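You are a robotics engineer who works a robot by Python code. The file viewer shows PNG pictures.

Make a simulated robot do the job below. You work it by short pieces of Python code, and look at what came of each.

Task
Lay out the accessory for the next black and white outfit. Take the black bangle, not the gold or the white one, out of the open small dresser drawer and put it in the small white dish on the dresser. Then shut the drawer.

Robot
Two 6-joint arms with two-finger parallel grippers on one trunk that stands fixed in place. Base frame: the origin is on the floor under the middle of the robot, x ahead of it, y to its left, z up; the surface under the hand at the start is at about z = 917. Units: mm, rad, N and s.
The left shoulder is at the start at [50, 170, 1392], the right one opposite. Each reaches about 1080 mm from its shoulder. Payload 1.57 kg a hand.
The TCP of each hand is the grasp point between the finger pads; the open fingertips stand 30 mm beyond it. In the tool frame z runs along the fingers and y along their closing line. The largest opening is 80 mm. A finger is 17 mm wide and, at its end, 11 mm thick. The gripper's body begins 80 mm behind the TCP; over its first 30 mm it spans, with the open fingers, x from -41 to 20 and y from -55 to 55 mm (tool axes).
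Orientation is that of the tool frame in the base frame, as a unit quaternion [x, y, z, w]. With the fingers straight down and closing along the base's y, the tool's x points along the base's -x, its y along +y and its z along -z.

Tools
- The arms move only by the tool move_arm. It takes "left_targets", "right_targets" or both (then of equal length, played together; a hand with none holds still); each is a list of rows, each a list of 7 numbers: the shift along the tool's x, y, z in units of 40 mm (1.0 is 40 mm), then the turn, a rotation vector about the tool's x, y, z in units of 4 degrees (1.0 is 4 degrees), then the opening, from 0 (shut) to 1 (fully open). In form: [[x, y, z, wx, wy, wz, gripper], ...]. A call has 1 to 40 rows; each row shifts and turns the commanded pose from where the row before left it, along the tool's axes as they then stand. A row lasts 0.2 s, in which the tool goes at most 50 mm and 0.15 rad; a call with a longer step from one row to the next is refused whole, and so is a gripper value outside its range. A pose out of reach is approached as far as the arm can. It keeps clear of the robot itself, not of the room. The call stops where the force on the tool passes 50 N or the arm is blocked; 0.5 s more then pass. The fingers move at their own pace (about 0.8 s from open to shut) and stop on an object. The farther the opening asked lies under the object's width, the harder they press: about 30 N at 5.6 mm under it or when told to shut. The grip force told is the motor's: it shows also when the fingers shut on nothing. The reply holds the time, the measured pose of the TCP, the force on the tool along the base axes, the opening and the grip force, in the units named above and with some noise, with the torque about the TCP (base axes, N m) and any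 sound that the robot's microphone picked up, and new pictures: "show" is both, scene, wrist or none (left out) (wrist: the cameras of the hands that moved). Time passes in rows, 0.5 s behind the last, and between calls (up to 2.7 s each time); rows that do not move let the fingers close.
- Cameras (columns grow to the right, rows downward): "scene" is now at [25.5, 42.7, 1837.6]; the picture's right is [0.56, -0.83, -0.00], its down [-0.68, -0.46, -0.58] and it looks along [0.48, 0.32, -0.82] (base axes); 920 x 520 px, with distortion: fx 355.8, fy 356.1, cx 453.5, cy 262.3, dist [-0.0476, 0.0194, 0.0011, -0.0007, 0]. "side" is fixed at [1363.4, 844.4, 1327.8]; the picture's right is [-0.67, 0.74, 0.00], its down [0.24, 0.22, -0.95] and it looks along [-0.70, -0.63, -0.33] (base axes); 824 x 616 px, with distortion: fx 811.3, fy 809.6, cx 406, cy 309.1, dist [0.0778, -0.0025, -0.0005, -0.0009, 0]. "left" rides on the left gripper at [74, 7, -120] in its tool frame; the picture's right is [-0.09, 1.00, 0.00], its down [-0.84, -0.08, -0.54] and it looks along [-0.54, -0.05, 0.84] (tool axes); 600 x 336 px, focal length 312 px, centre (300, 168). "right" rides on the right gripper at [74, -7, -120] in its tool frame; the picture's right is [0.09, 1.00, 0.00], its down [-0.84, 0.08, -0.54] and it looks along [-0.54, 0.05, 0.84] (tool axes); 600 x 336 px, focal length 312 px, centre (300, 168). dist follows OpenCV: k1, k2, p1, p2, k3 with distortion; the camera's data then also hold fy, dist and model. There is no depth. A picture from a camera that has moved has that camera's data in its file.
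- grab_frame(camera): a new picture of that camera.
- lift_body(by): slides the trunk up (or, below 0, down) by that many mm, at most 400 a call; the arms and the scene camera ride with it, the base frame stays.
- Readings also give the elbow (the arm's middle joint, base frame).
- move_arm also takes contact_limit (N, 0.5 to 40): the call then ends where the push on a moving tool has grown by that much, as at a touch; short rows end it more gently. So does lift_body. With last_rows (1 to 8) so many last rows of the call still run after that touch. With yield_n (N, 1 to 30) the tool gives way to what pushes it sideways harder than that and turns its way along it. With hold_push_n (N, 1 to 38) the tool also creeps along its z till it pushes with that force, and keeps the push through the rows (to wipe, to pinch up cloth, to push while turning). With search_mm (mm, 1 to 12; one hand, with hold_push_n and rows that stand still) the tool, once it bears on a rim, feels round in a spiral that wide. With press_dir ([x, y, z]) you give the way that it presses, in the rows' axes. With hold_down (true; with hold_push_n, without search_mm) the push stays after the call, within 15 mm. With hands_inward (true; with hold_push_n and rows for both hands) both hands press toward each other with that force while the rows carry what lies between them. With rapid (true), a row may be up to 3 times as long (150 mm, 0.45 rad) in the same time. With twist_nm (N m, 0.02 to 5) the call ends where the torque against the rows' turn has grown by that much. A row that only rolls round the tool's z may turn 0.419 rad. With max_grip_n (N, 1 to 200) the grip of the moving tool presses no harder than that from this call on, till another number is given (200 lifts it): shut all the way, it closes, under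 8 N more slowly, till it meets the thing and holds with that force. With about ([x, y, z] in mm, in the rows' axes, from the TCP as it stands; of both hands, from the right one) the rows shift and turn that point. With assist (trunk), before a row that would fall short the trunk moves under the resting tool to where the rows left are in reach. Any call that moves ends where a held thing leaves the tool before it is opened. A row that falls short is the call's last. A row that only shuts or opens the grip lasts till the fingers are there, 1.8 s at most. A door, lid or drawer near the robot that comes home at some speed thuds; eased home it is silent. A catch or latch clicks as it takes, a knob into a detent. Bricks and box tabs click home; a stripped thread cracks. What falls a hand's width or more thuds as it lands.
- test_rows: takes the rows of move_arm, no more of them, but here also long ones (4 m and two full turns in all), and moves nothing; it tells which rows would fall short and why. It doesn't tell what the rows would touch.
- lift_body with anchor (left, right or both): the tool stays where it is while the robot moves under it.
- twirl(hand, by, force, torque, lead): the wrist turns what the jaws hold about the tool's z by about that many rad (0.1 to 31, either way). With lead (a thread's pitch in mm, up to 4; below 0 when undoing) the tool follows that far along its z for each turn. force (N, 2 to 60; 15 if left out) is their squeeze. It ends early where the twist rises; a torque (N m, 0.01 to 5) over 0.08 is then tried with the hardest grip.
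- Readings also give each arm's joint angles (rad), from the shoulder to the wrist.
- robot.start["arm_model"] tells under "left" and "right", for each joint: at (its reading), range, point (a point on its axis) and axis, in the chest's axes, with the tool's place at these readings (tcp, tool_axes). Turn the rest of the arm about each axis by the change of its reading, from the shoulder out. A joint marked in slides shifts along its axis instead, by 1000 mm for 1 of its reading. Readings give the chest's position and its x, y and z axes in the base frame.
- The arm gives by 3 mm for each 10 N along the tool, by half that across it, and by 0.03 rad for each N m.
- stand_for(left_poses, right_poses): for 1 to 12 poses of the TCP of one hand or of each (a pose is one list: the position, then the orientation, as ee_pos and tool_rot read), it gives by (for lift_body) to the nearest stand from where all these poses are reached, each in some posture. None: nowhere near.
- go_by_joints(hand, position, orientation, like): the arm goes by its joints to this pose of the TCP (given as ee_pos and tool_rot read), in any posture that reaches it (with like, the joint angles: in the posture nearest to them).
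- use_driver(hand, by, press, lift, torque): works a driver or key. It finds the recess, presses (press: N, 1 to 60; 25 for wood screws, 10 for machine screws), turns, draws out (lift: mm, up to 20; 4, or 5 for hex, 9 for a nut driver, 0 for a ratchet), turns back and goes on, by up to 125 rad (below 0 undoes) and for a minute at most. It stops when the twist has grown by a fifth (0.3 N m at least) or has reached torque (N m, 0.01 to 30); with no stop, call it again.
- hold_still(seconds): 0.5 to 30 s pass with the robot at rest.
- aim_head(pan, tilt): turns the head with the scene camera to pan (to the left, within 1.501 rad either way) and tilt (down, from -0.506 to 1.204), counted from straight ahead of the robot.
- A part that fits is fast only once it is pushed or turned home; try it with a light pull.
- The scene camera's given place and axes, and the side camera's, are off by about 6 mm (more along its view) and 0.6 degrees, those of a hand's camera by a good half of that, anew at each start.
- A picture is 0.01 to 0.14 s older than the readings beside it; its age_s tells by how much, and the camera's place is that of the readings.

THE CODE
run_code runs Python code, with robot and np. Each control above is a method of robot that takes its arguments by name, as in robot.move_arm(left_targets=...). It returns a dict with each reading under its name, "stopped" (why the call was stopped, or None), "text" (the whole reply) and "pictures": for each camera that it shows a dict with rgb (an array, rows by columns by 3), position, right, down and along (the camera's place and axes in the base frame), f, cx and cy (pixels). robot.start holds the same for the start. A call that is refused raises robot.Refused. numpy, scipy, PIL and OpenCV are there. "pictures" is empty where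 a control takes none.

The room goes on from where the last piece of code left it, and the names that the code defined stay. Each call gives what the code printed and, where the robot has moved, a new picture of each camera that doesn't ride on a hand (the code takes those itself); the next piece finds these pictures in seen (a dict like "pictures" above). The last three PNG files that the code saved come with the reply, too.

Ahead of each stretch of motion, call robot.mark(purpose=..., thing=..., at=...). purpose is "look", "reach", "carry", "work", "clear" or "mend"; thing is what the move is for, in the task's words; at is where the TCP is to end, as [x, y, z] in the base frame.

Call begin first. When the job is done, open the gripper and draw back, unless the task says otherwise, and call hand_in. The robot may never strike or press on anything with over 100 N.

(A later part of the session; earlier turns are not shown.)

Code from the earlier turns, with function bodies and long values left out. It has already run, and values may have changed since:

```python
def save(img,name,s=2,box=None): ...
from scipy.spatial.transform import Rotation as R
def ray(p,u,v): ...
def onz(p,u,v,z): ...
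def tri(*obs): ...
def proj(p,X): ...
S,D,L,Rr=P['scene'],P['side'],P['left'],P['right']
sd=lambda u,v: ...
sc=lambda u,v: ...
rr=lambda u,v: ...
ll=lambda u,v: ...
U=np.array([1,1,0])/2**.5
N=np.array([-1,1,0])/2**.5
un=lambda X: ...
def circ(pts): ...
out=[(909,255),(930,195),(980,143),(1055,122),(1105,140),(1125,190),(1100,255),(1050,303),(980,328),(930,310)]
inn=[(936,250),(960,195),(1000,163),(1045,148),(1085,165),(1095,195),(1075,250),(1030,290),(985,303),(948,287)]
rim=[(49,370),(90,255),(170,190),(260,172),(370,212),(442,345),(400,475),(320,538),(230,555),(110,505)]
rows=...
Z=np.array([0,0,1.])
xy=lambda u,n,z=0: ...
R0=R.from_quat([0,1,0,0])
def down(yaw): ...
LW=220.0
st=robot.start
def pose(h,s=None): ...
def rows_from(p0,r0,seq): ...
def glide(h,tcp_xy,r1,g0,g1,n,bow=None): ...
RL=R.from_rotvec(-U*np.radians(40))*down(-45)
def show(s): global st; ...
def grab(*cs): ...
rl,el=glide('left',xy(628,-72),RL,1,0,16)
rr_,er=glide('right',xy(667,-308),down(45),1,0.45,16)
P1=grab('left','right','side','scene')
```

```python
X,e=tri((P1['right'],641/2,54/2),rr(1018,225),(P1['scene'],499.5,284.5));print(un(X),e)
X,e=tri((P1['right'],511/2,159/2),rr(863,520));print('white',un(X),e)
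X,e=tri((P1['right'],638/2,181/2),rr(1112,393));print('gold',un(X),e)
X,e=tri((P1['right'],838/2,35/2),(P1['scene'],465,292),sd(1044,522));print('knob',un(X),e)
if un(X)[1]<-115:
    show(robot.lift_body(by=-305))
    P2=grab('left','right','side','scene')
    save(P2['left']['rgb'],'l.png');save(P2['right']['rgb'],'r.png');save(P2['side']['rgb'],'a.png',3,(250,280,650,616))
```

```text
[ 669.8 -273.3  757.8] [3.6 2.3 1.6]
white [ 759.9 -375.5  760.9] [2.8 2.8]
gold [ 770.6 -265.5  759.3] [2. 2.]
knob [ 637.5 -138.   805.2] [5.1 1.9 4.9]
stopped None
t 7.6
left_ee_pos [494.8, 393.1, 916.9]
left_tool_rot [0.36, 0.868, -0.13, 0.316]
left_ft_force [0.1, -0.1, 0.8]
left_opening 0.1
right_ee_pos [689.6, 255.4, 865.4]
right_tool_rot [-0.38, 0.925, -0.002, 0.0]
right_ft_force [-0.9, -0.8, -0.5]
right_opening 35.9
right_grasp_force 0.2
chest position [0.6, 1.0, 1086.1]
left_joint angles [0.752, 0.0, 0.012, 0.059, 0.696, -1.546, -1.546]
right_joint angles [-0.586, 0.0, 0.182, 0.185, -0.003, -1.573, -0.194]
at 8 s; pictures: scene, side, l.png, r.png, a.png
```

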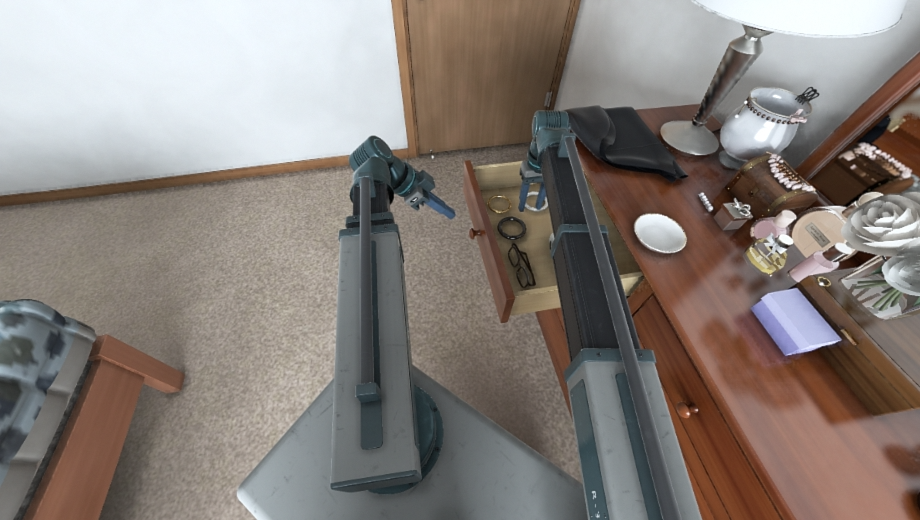

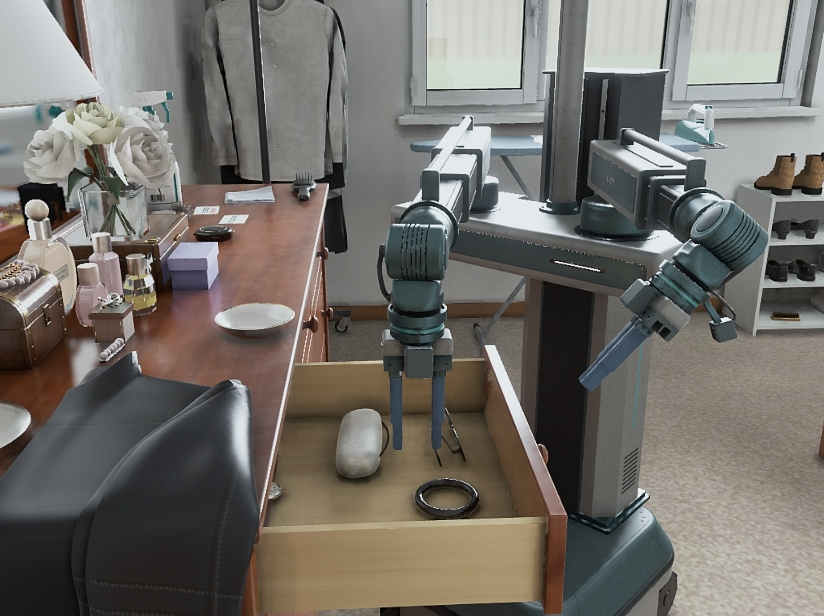

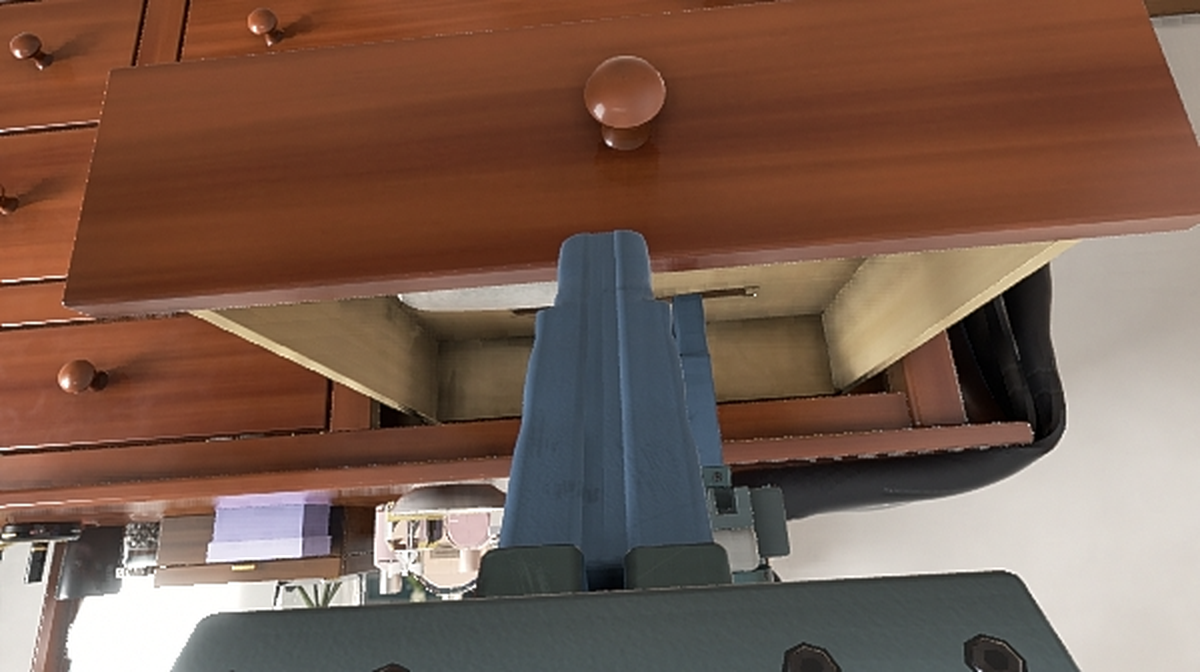

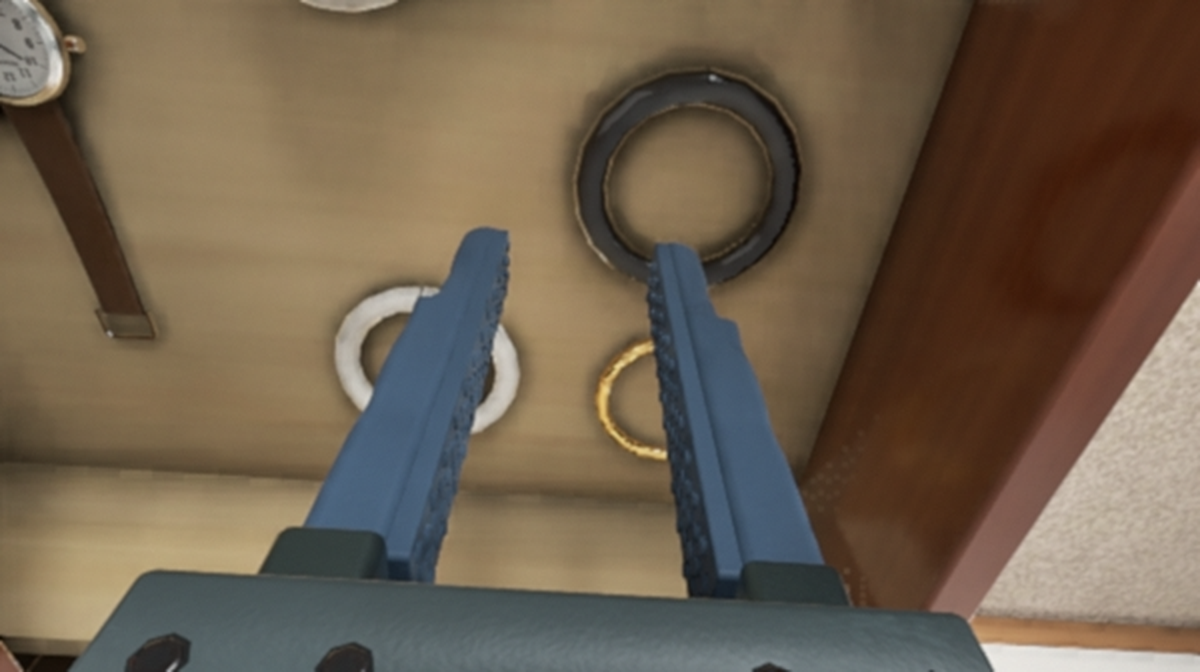

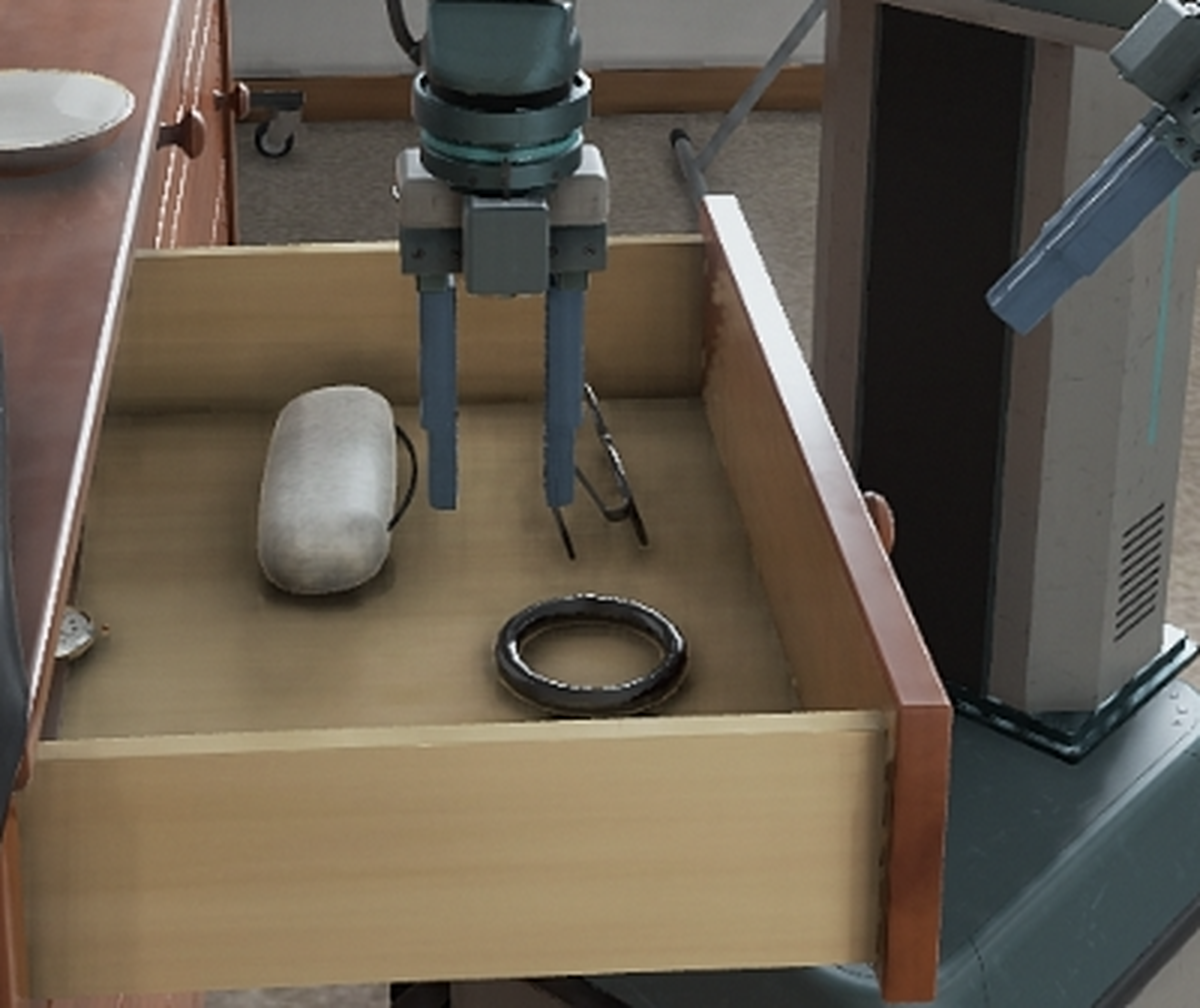

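```python
p,r=pose('right');C=P2['right']
tips=[p+r.apply(a) for a in ([8.5,-18,30],[8.5,18,30],[-8.5,-18,30],[-8.5,18,30])]
print('pred hand',proj(C,tips)*2)
print('pred side',(proj(P2['side'],tips)-[250,280])*3)
print('tcp',un(p))
out2=[(574,190),(585,140),(625,92),(700,68),(765,90),(797,140),(800,190),(775,245),(730,280),(625,275),(590,243)]
in2=[(607,185),(620,147),(655,116),(695,106),(740,122),(768,170),(760,215),(725,250),(635,243)]
for z in (756,759,762,765):
    c,rad,e=circ([un(onz(C,u/2,v/2,z)) for u,v in out2]);c2,rad2,e2=circ([un(onz(C,u/2,v/2,z)) for u,v in in2])
    c3,rad3,_=circ([un(onz(*rr(*a),z)) for a in out]);c4,rad4,_=circ([un(onz(*rr(*a),z)) for a in inn])
    print(z,c,round(rad,1),c2,round(rad2,1),'|',c3,round(rad3,1),round(rad4,1))
print('buckle',tri((C,157/2,336/2),(P1['right'],374/2,142/2)))
save(P2['right']['rgb'],'r.png',6,(210,20,420,170));save(P1['right']['rgb'],'b.png',8,(220,0,360,130));save(P2['side']['rgb'],'a.png',8,(370,420,500,530))
```

```text
pred hand [[532.9 224.6]
 [670.6 236.4]
 [530.7 282.6]
 [661.1 293.3]]
pred side [[452.6 500.1]
 [539.1 498.4]
 [454.4 520.4]
 [542.2 518.6]]
tcp [ 668.2 -307.   865.4]
756 [ 673.9 -273.1] 43.3 [ 673.4 -273. ] 30.4 | [ 671.6 -271.8] 41.6 30.7
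759 [ 672.9 -273.6] 42.8 [ 672.4 -273.5] 30.0 | [ 669.7 -272.9] 41.4 30.5
762 [ 671.8 -274.1] 42.2 [ 671.4 -274. ] 29.6 | [ 667.9 -274.1] 41.1 30.3
765 [ 670.8 -274.6] 41.6 [ 670.4 -274.5] 29.2 | [ 666.  -275.2] 40.9 30.2
buckle (array([885.6, 187.1, 757.9]), array([0.4, 0.4]))
at 8 s; pictures: r.png, b.png, a.png
```

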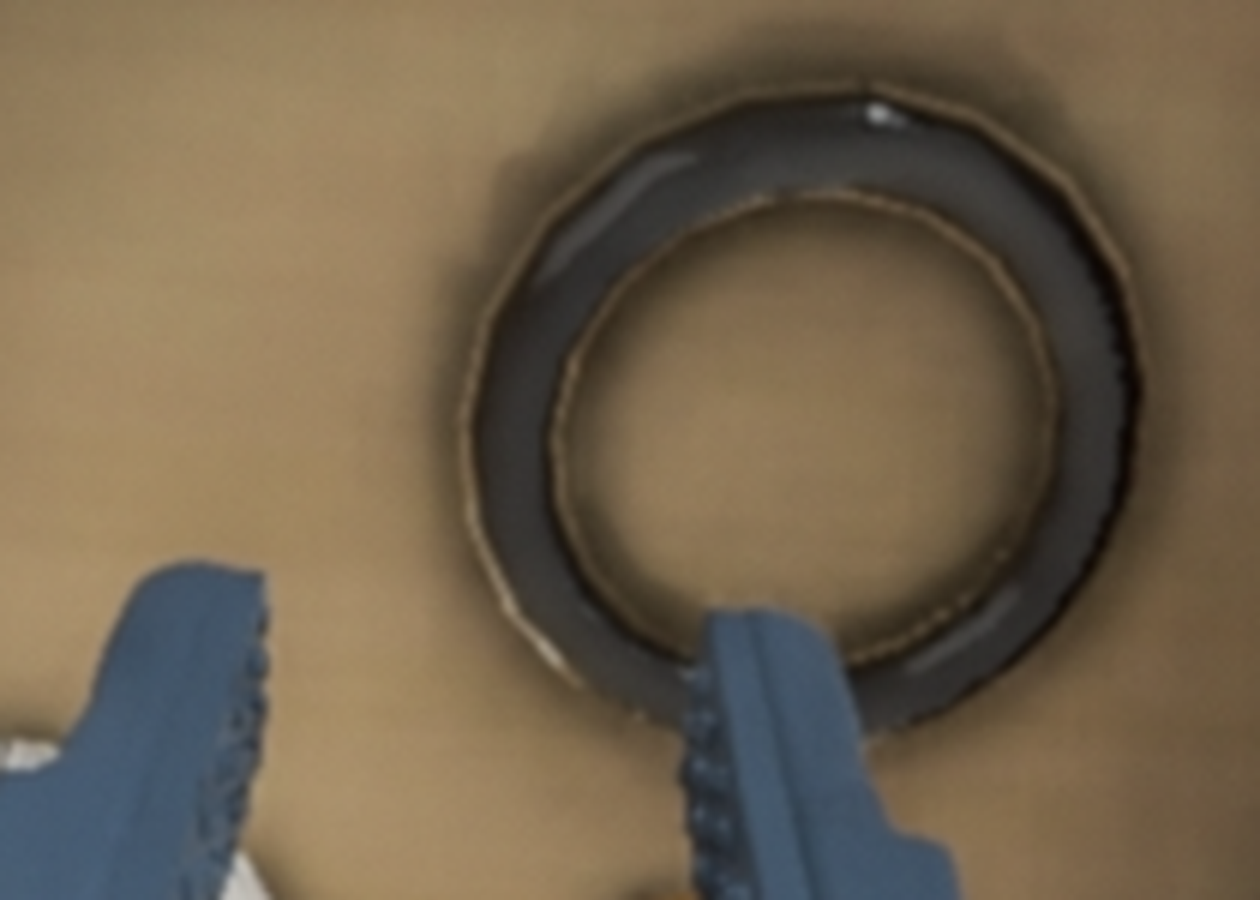

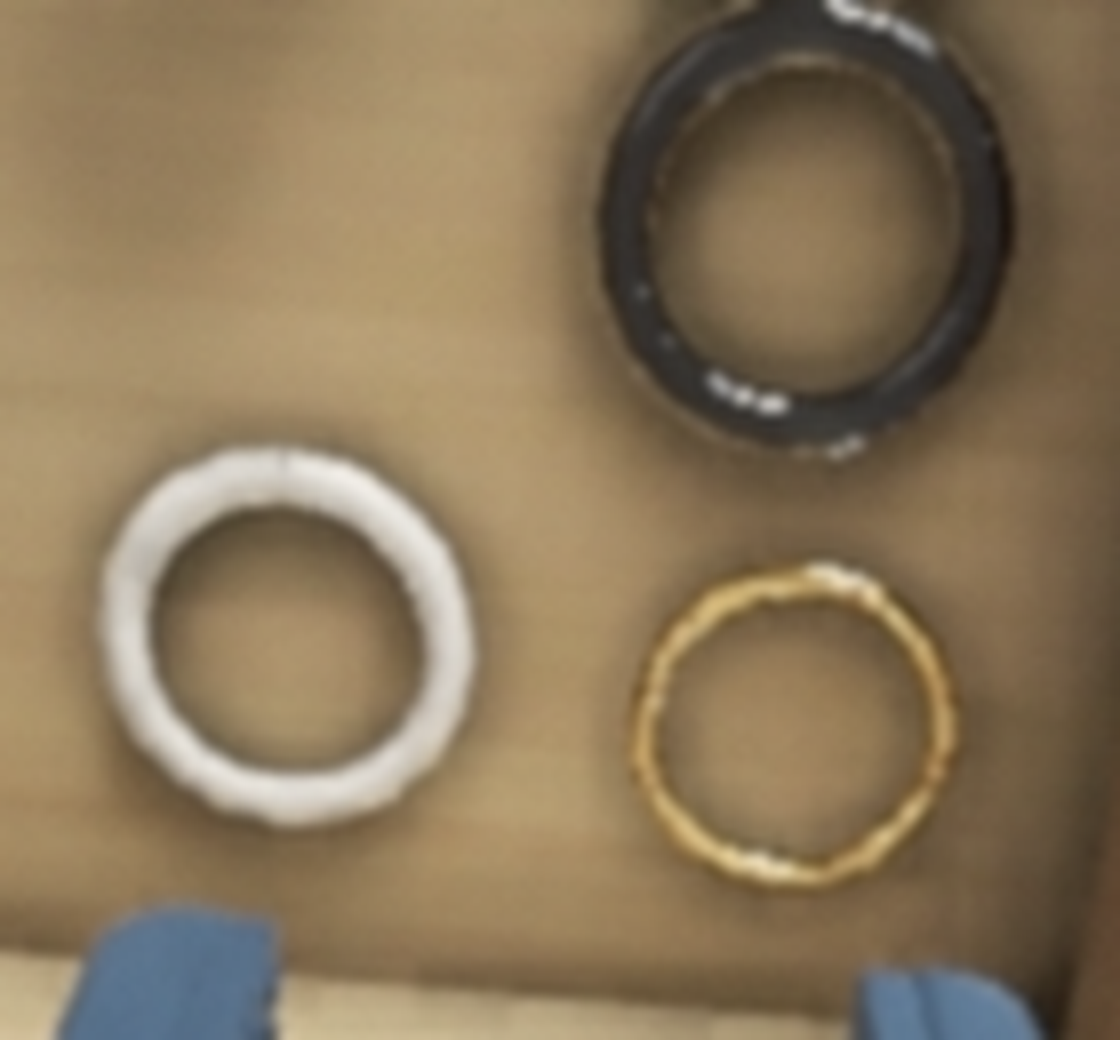

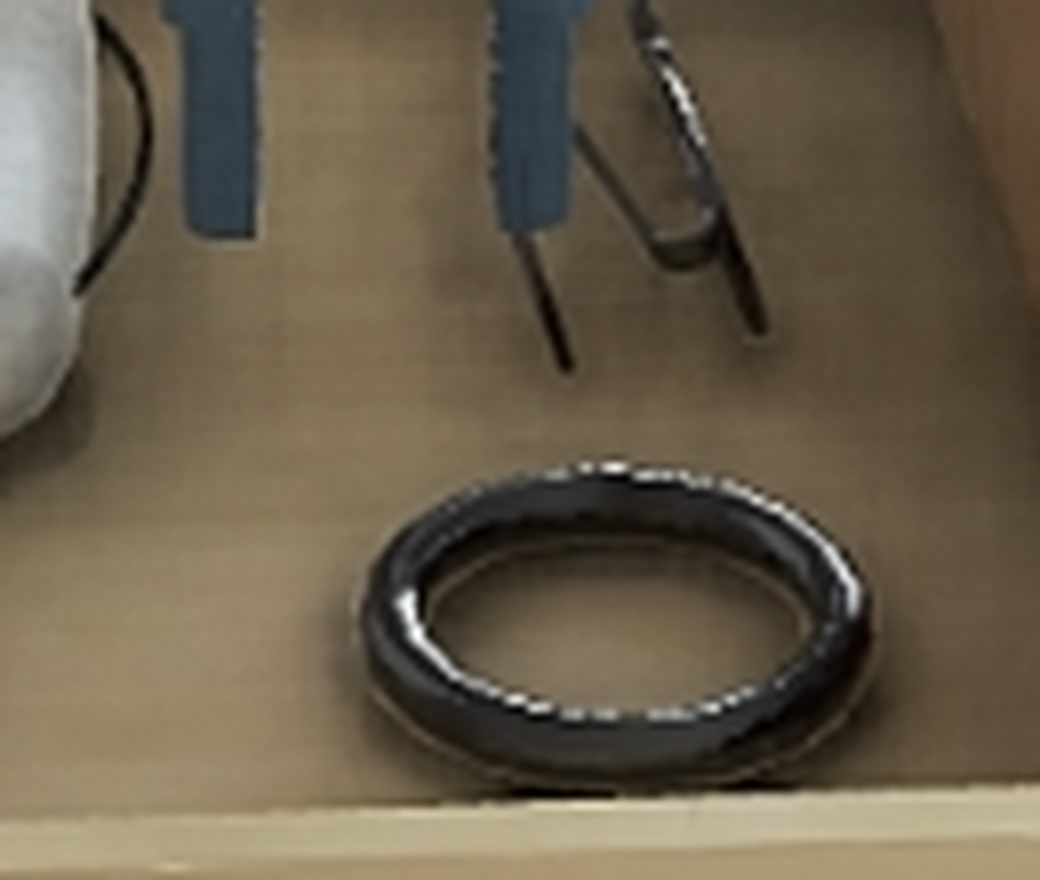

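```python
s=robot.lift_body(by=-77.5,contact_limit=4);show(s);print(s['text'])
P3=grab('left','right','side')
save(P3['left']['rgb'],'l.png');save(P3['right']['rgb'],'r.png');save(P3['side']['rgb'],'a.png',8,(370,420,500,530))
```

```text
stopped None
t 13.1
left_ee_pos [495.4, 392.3, 840.5]
left_tool_rot [0.359, 0.869, -0.129, 0.314]
left_ft_force [0.9, -0.5, -0.5]
left_opening 0.1
right_ee_pos [690.1, 255.2, 788.1]
right_tool_rot [-0.38, 0.925, -0.002, 0.0]
right_ft_force [-0.1, -0.4, -0.5]
right_opening 35.9
right_grasp_force 0.2
chest position [0.2, 1.3, 1008.9]
left_joint angles [0.75, 0.0, 0.012, 0.059, 0.695, -1.545, -1.545]
right_joint angles [-0.586, 0.0, 0.182, 0.185, -0.003, -1.573, -0.194]
t: 13.1
left_ee_pos: [495.4, 392.3, 840.5]
left_tool_rot: [0.359, 0.869, -0.129, 0.314]
left_ft_force: [0.9, -0.5, -0.5]
left_moment: [-0.01, -0.01, 0.0]
left_opening: 0.1
left_grasp_force: 23.1
left_joint angles: [0.75, 0.0, 0.012, 0.059, 0.695, -1.545, -1.545]
left_elbow: [325.3, 423.4, 1009.0]
right_ee_pos: [690.1, 255.2, 788.1]
right_tool_rot: [-0.38, 0.925, -0.002, 0.0]
right_ft_force: [-0.1, -0.4, -0.5]
right_moment: [-0.02, 0.04, 0.0]
right_opening: 35.9
right_grasp_force: 0.2
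right_joint angles: [-0.586, 0.0, 0.182, 0.185, -0.003, -1.573, -0.194]
right_elbow: [605.0, 201.2, 1012.5]
trunk travel left (down, up): [-515.0, 455.0]
chest position: [0.2, 1.3, 1008.9]
chest axes: [[1.0, 0.0, -0.0011], [0.0, 1.0, -0.0011], [0.0011, 0.0011, 1.0]]
head pan, tilt: [0.597, 0.956]
at 13 s; pictures: scene, side, l.png, r.png, a.png
```

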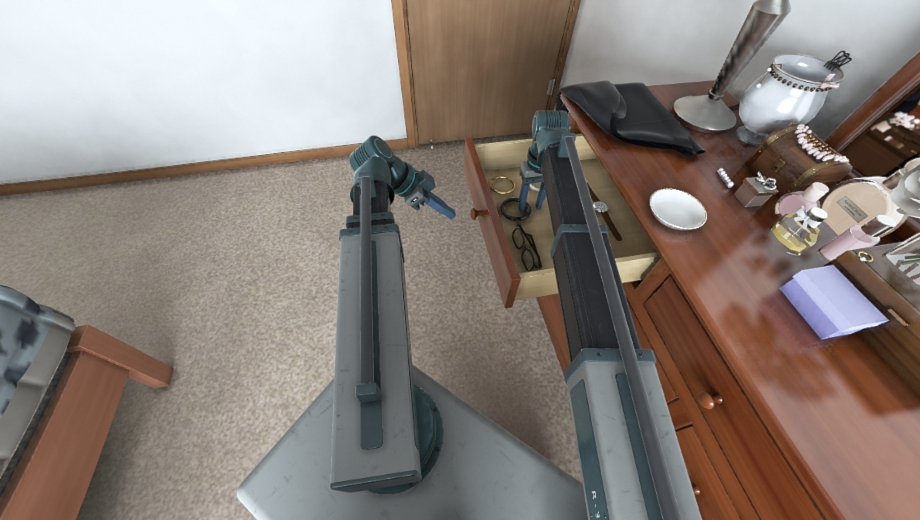

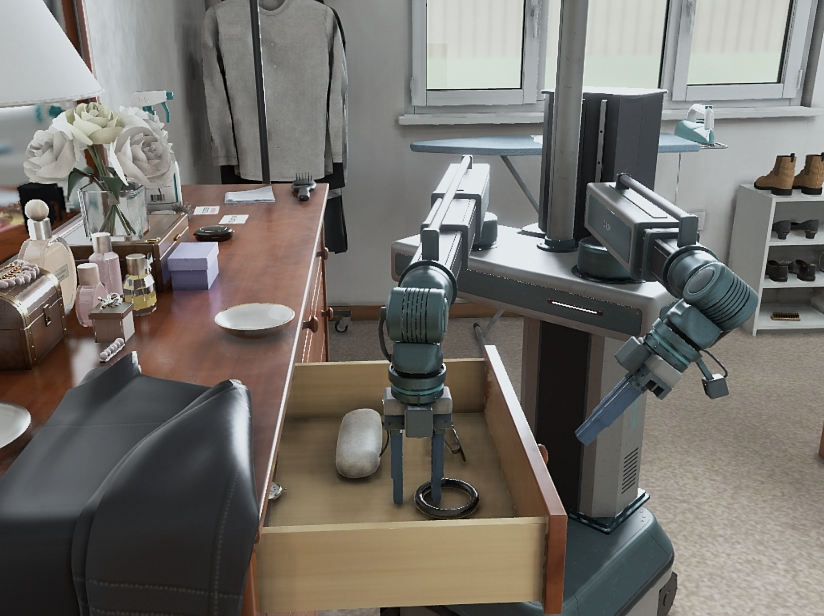

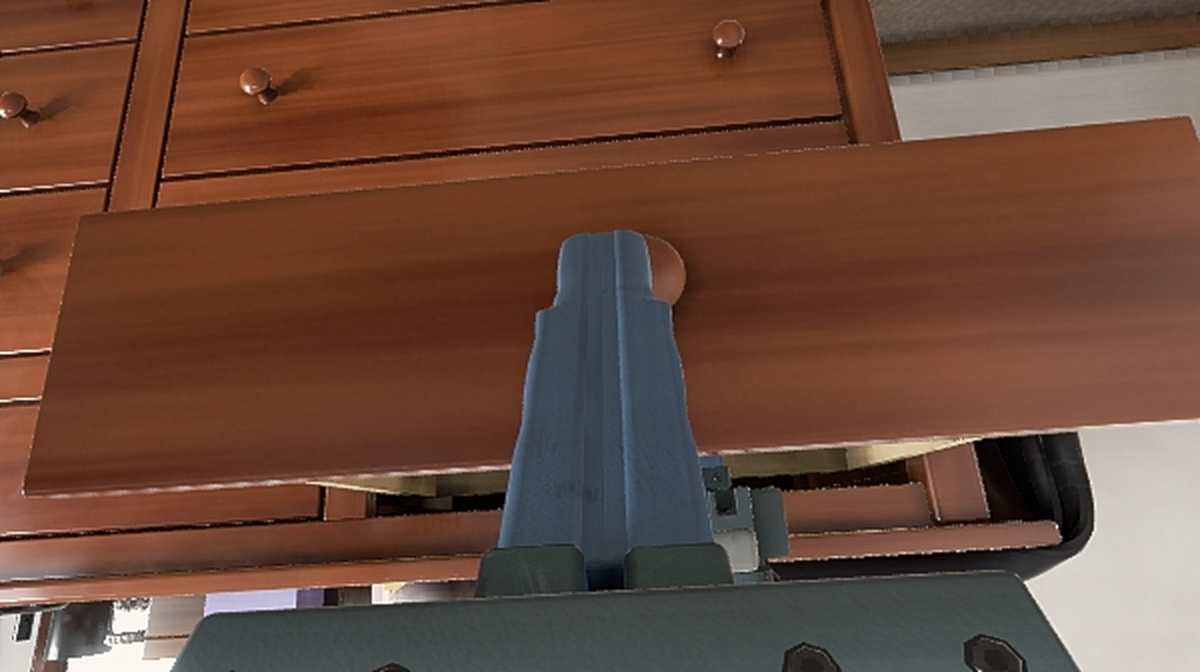

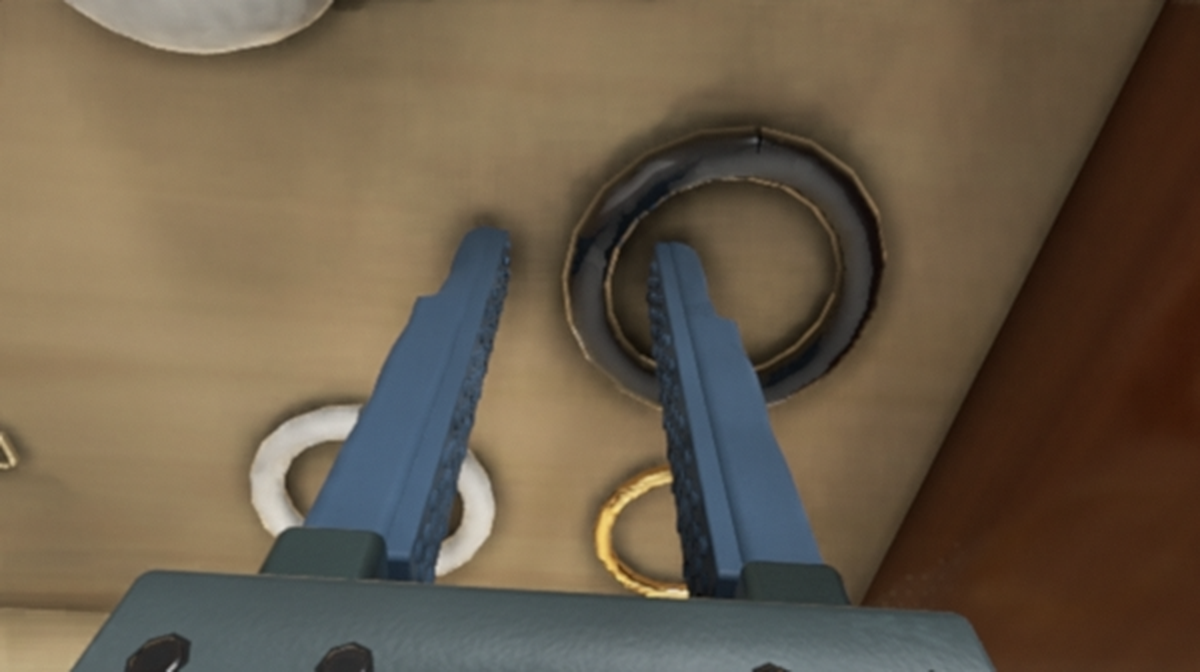

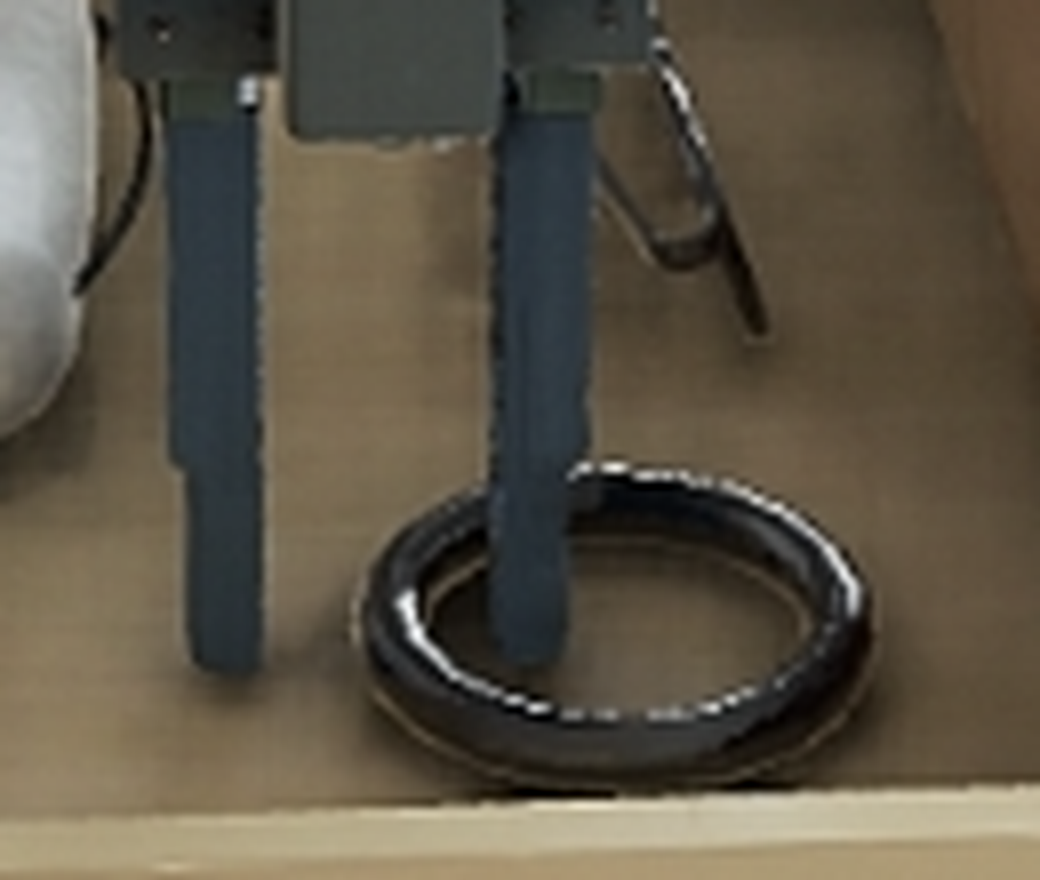

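```python
out2=[(210+u/6,20+v/6) for u,v in [(460,420),(480,320),(545,215),(640,135),(740,88),(860,78),(970,112),(1070,185),(1130,275),(1143,400),(1115,530),(1040,640),(560,672),(505,610),(470,520)]]
out3=[(u/2,v/2) for u,v in [(562,280),(572,235),(603,187),(645,152),(697,131),(760,125),(812,139),(855,170),(880,212),(886,260),(874,312),(842,358),(790,396),(620,387),(585,358),(567,322)]]
for z in (756,759,762,765,768):
    a=circ([un(onz(P2['right'],u,v,z)) for u,v in out2]);b=circ([un(onz(P3['right'],u,v,z)) for u,v in out3])
    print(z,a[0],round(a[1],2),b[0],round(b[1],2))
p,r=pose('right')
tips=[p+r.apply(a) for a in ([8.5,-18,30],[8.5,18,30],[-8.5,-18,30],[-8.5,18,30])]
print('pred side',(proj(P3['side'],tips)-[370,420])*8)
for z in (759,762,765): print((proj(P3['side'],xy(670,-271,z))-[370,420])*8)
```

```text
756 [ 673.6 -273.4] 43.55 [ 675.7 -272.6] 44.79
759 [ 672.6 -273.9] 42.99 [ 674.1 -273.4] 43.92
762 [ 671.6 -274.5] 42.42 [ 672.6 -274.2] 43.05
765 [ 670.6 -275. ] 41.85 [ 671. -275.] 42.18
768 [ 669.6 -275.5] 41.29 [ 669.5 -275.8] 41.3
pred side [[244.8 647.5]
 [470.1 642.3]
 [249.2 707.4]
 [478.2 702. ]]
[[592.4 668.5]]
[[592.6 651.9]]
[[592.9 635.3]]
at 13 s; pictures: none, as the robot has not moved
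```

```python
s=robot.move_arm(right_targets=[[0,0,0,0,0,0,0]],max_grip_n=20);st=s
print(s['right_opening'],s['right_grasp_force'],s['right_ft_force'],s['stopped'])
if 6<s['right_opening']<18:
    robot.mark(purpose='carry',thing='black bangle',at=[718,-72,960])
    show(robot.lift_body(by=220))
P4=grab('left','right','side','scene')
save(P4['right']['rgb'],'r.png');save(P4['left']['rgb'],'l.png');save(P4['side']['rgb'],'a.png',4,(200,250,520,400))
```

```text
14.7 18.9 [0.2, 0.2, 0.1] None
stopped None
t 17.4
left_ee_pos [496.2, 393.1, 1060.0]
left_tool_rot [0.36, 0.869, -0.13, 0.315]
left_ft_force [-0.2, 0.5, 1.0]
left_opening 0.1
right_ee_pos [690.8, 254.7, 1007.0]
right_tool_rot [-0.384, 0.923, -0.003, -0.001]
right_ft_force [0.0, 0.2, -0.4]
right_opening 14.7
right_grasp_force 18.8
chest position [1.4, 1.6, 1228.9]
left_joint angles [0.75, 0.0, 0.012, 0.059, 0.696, -1.546, -1.546]
right_joint angles [-0.586, 0.0, 0.182, 0.185, -0.005, -1.573, -0.202]
at 17 s; pictures: scene, side, r.png, l.png, a.png
```

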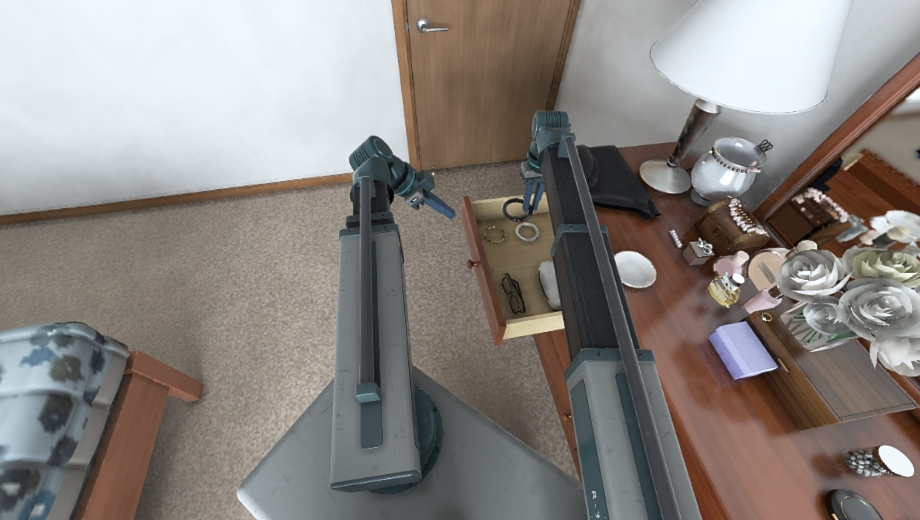

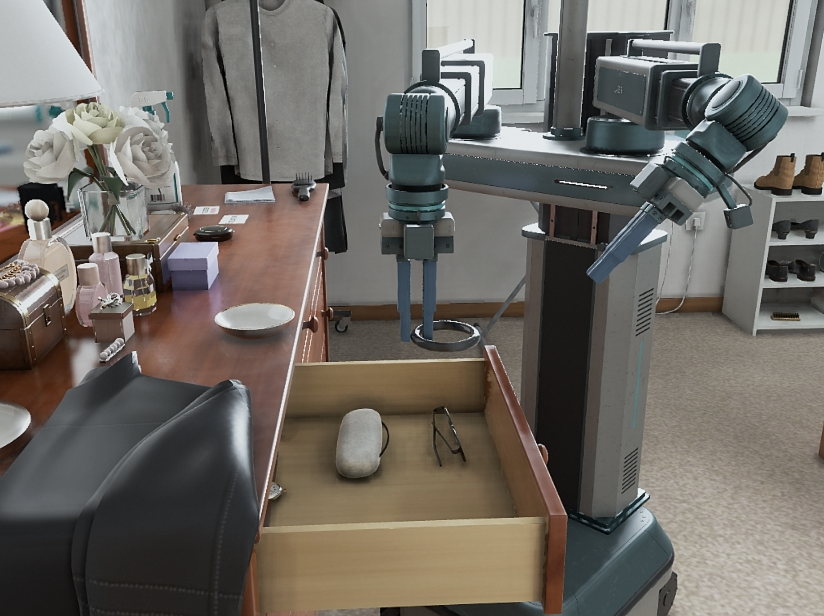

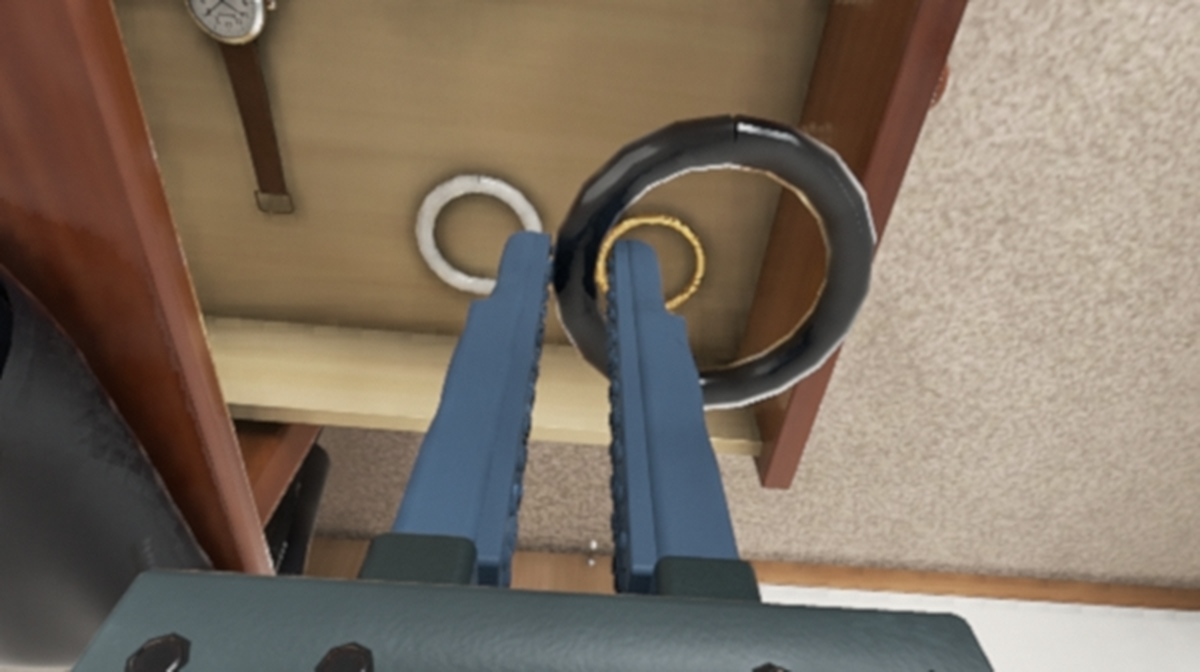

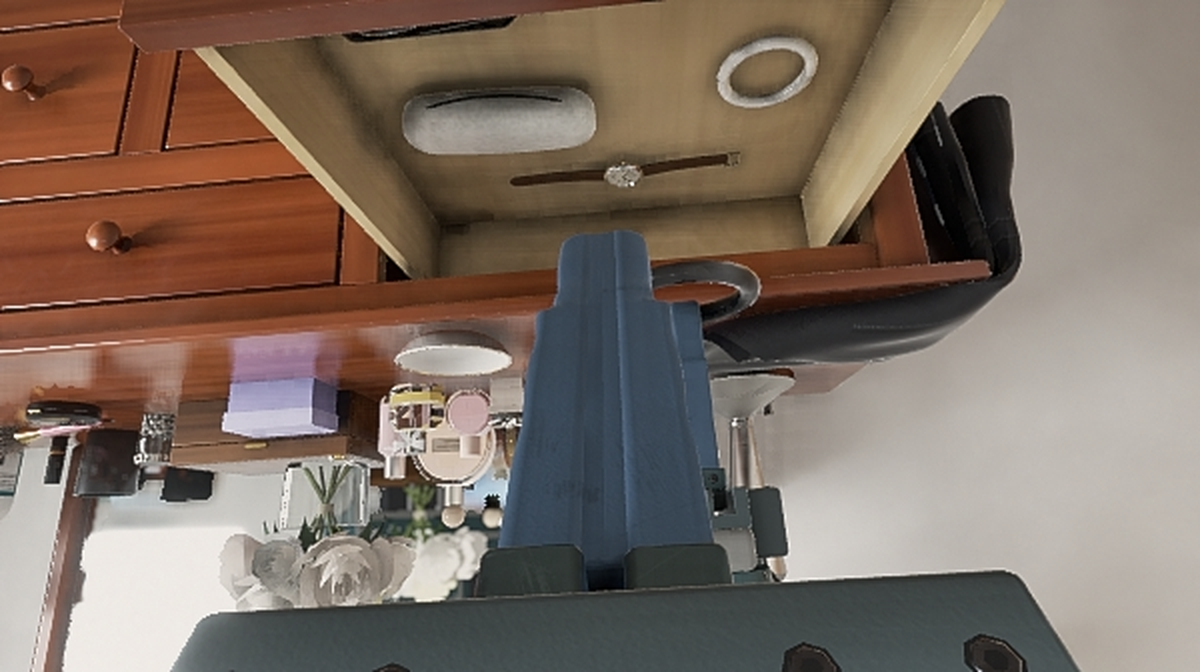

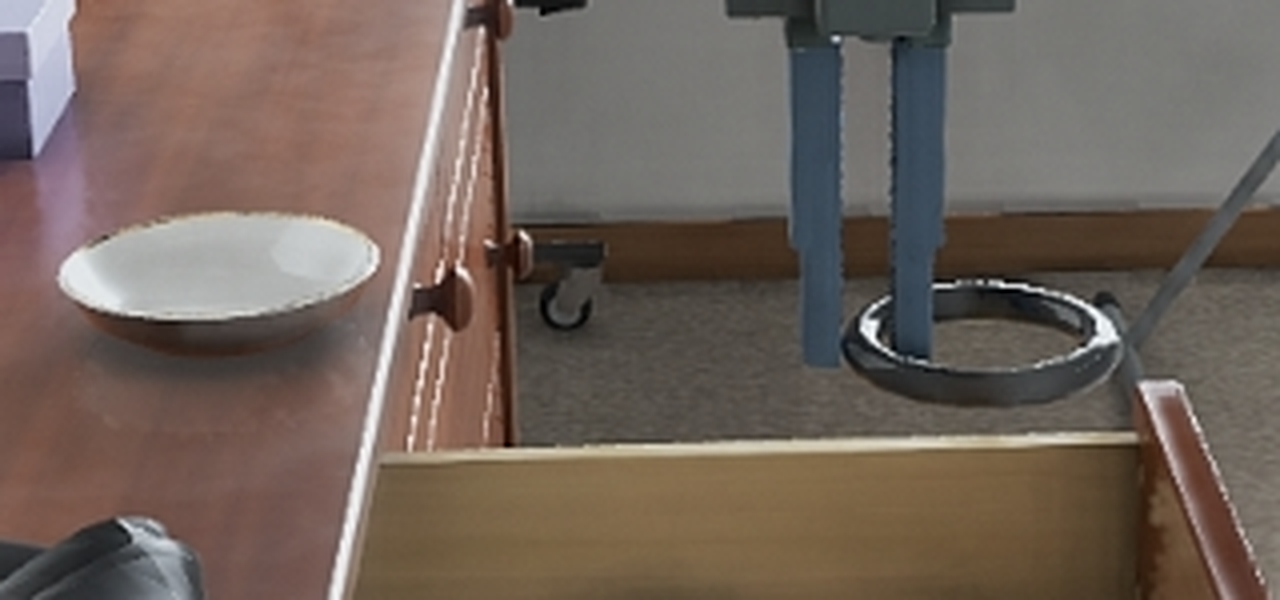

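```python
X,e=tri((P4['side'],200+219/4,250+266/4),(P4['left'],453/2,360/2),rr(246,363),(P3['scene'],678,209));print(X,un(X),e)
dish=X.copy()
RT=R.from_rotvec(-U*np.radians(10))*down(45)
off=np.array([0,34.5,25.5])
tgt=dish+3*N-RT.apply(off)
rows,e=glide('right',tgt,RT,0,0,13)
print(e,e+RT.apply([0,70,31]))
t=robot.test_rows(right_targets=rows)['text'];print(t)
if 'every row' in t:
    show(robot.move_arm(right_targets=rows))
P5=grab('left','right','side','scene')
save(P5['right']['rgb'],'r.png');save(P5['left']['rgb'],'l.png',8,(170,140,290,240));save(P5['side']['rgb'],'a.png',8,(190,240,320,350))
```

```text
Traceback (most recent call last):
  File "code12", line 2, in <module>
    X,e=tri((P4['side'],200+219/4,250+266/4),(P4['left'],453/2,360/2),rr(246,363),(P3['scene'],678,209));print(X,un(X),e)
                                                                                   ~~^^^^^^^^^
KeyError: 'scene'
at 17 s; pictures: none, as the robot has not moved
```

```python
X,e=tri((P4['side'],200+219/4,250+266/4),(P4['left'],453/2,360/2),rr(246,363),(P2['scene'],660,233));print(X,un(X),e)
dish=X.copy()
assert np.linalg.norm(dish-[693,-50,939])<10
RT=R.from_rotvec(-U*np.radians(10))*down(45)
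off=np.array([0,34.5,25.5])
tgt=dish+3*N-RT.apply(off)
rows,e=glide('right',tgt,RT,0,0,13)
print(e,e+RT.apply([0,70,31]))
t=robot.test_rows(right_targets=rows)['text'];print(t)
if 'every row' in t:
    show(robot.move_arm(right_targets=rows))
P5=grab('left','right','side','scene')
save(P5['right']['rgb'],'r.png');save(P5['left']['rgb'],'l.png',8,(170,140,290,240));save(P5['side']['rgb'],'a.png',8,(190,240,320,350))
```

```text
[693.6 -51.1 936.1] [ 454.3 -526.5  936.1] [3.6 4.5 0.1 2.9]
[ 712.4  -69.8 1010.3] [667.4 -24.9 967.7]
every row is in reach
stopped None
t 20.4
left_ee_pos [496.1, 392.6, 1060.3]
left_tool_rot [0.359, 0.869, -0.129, 0.316]
left_ft_force [0.3, -1.4, 1.0]
left_opening 0.1
right_ee_pos [711.0, -69.6, 1011.0]
right_tool_rot [-0.38, 0.921, -0.079, 0.033]
right_ft_force [0.8, 0.1, -0.7]
right_opening 14.7
right_grasp_force 19.0
chest position [0.5, 0.9, 1229.5]
left_joint angles [0.752, 0.0, 0.012, 0.059, 0.696, -1.546, -1.546]
right_joint angles [-0.195, 0.0, 0.122, 0.124, -0.141, -1.475, -0.578]
at 20 s; pictures: scene, side, r.png, l.png, a.png
```

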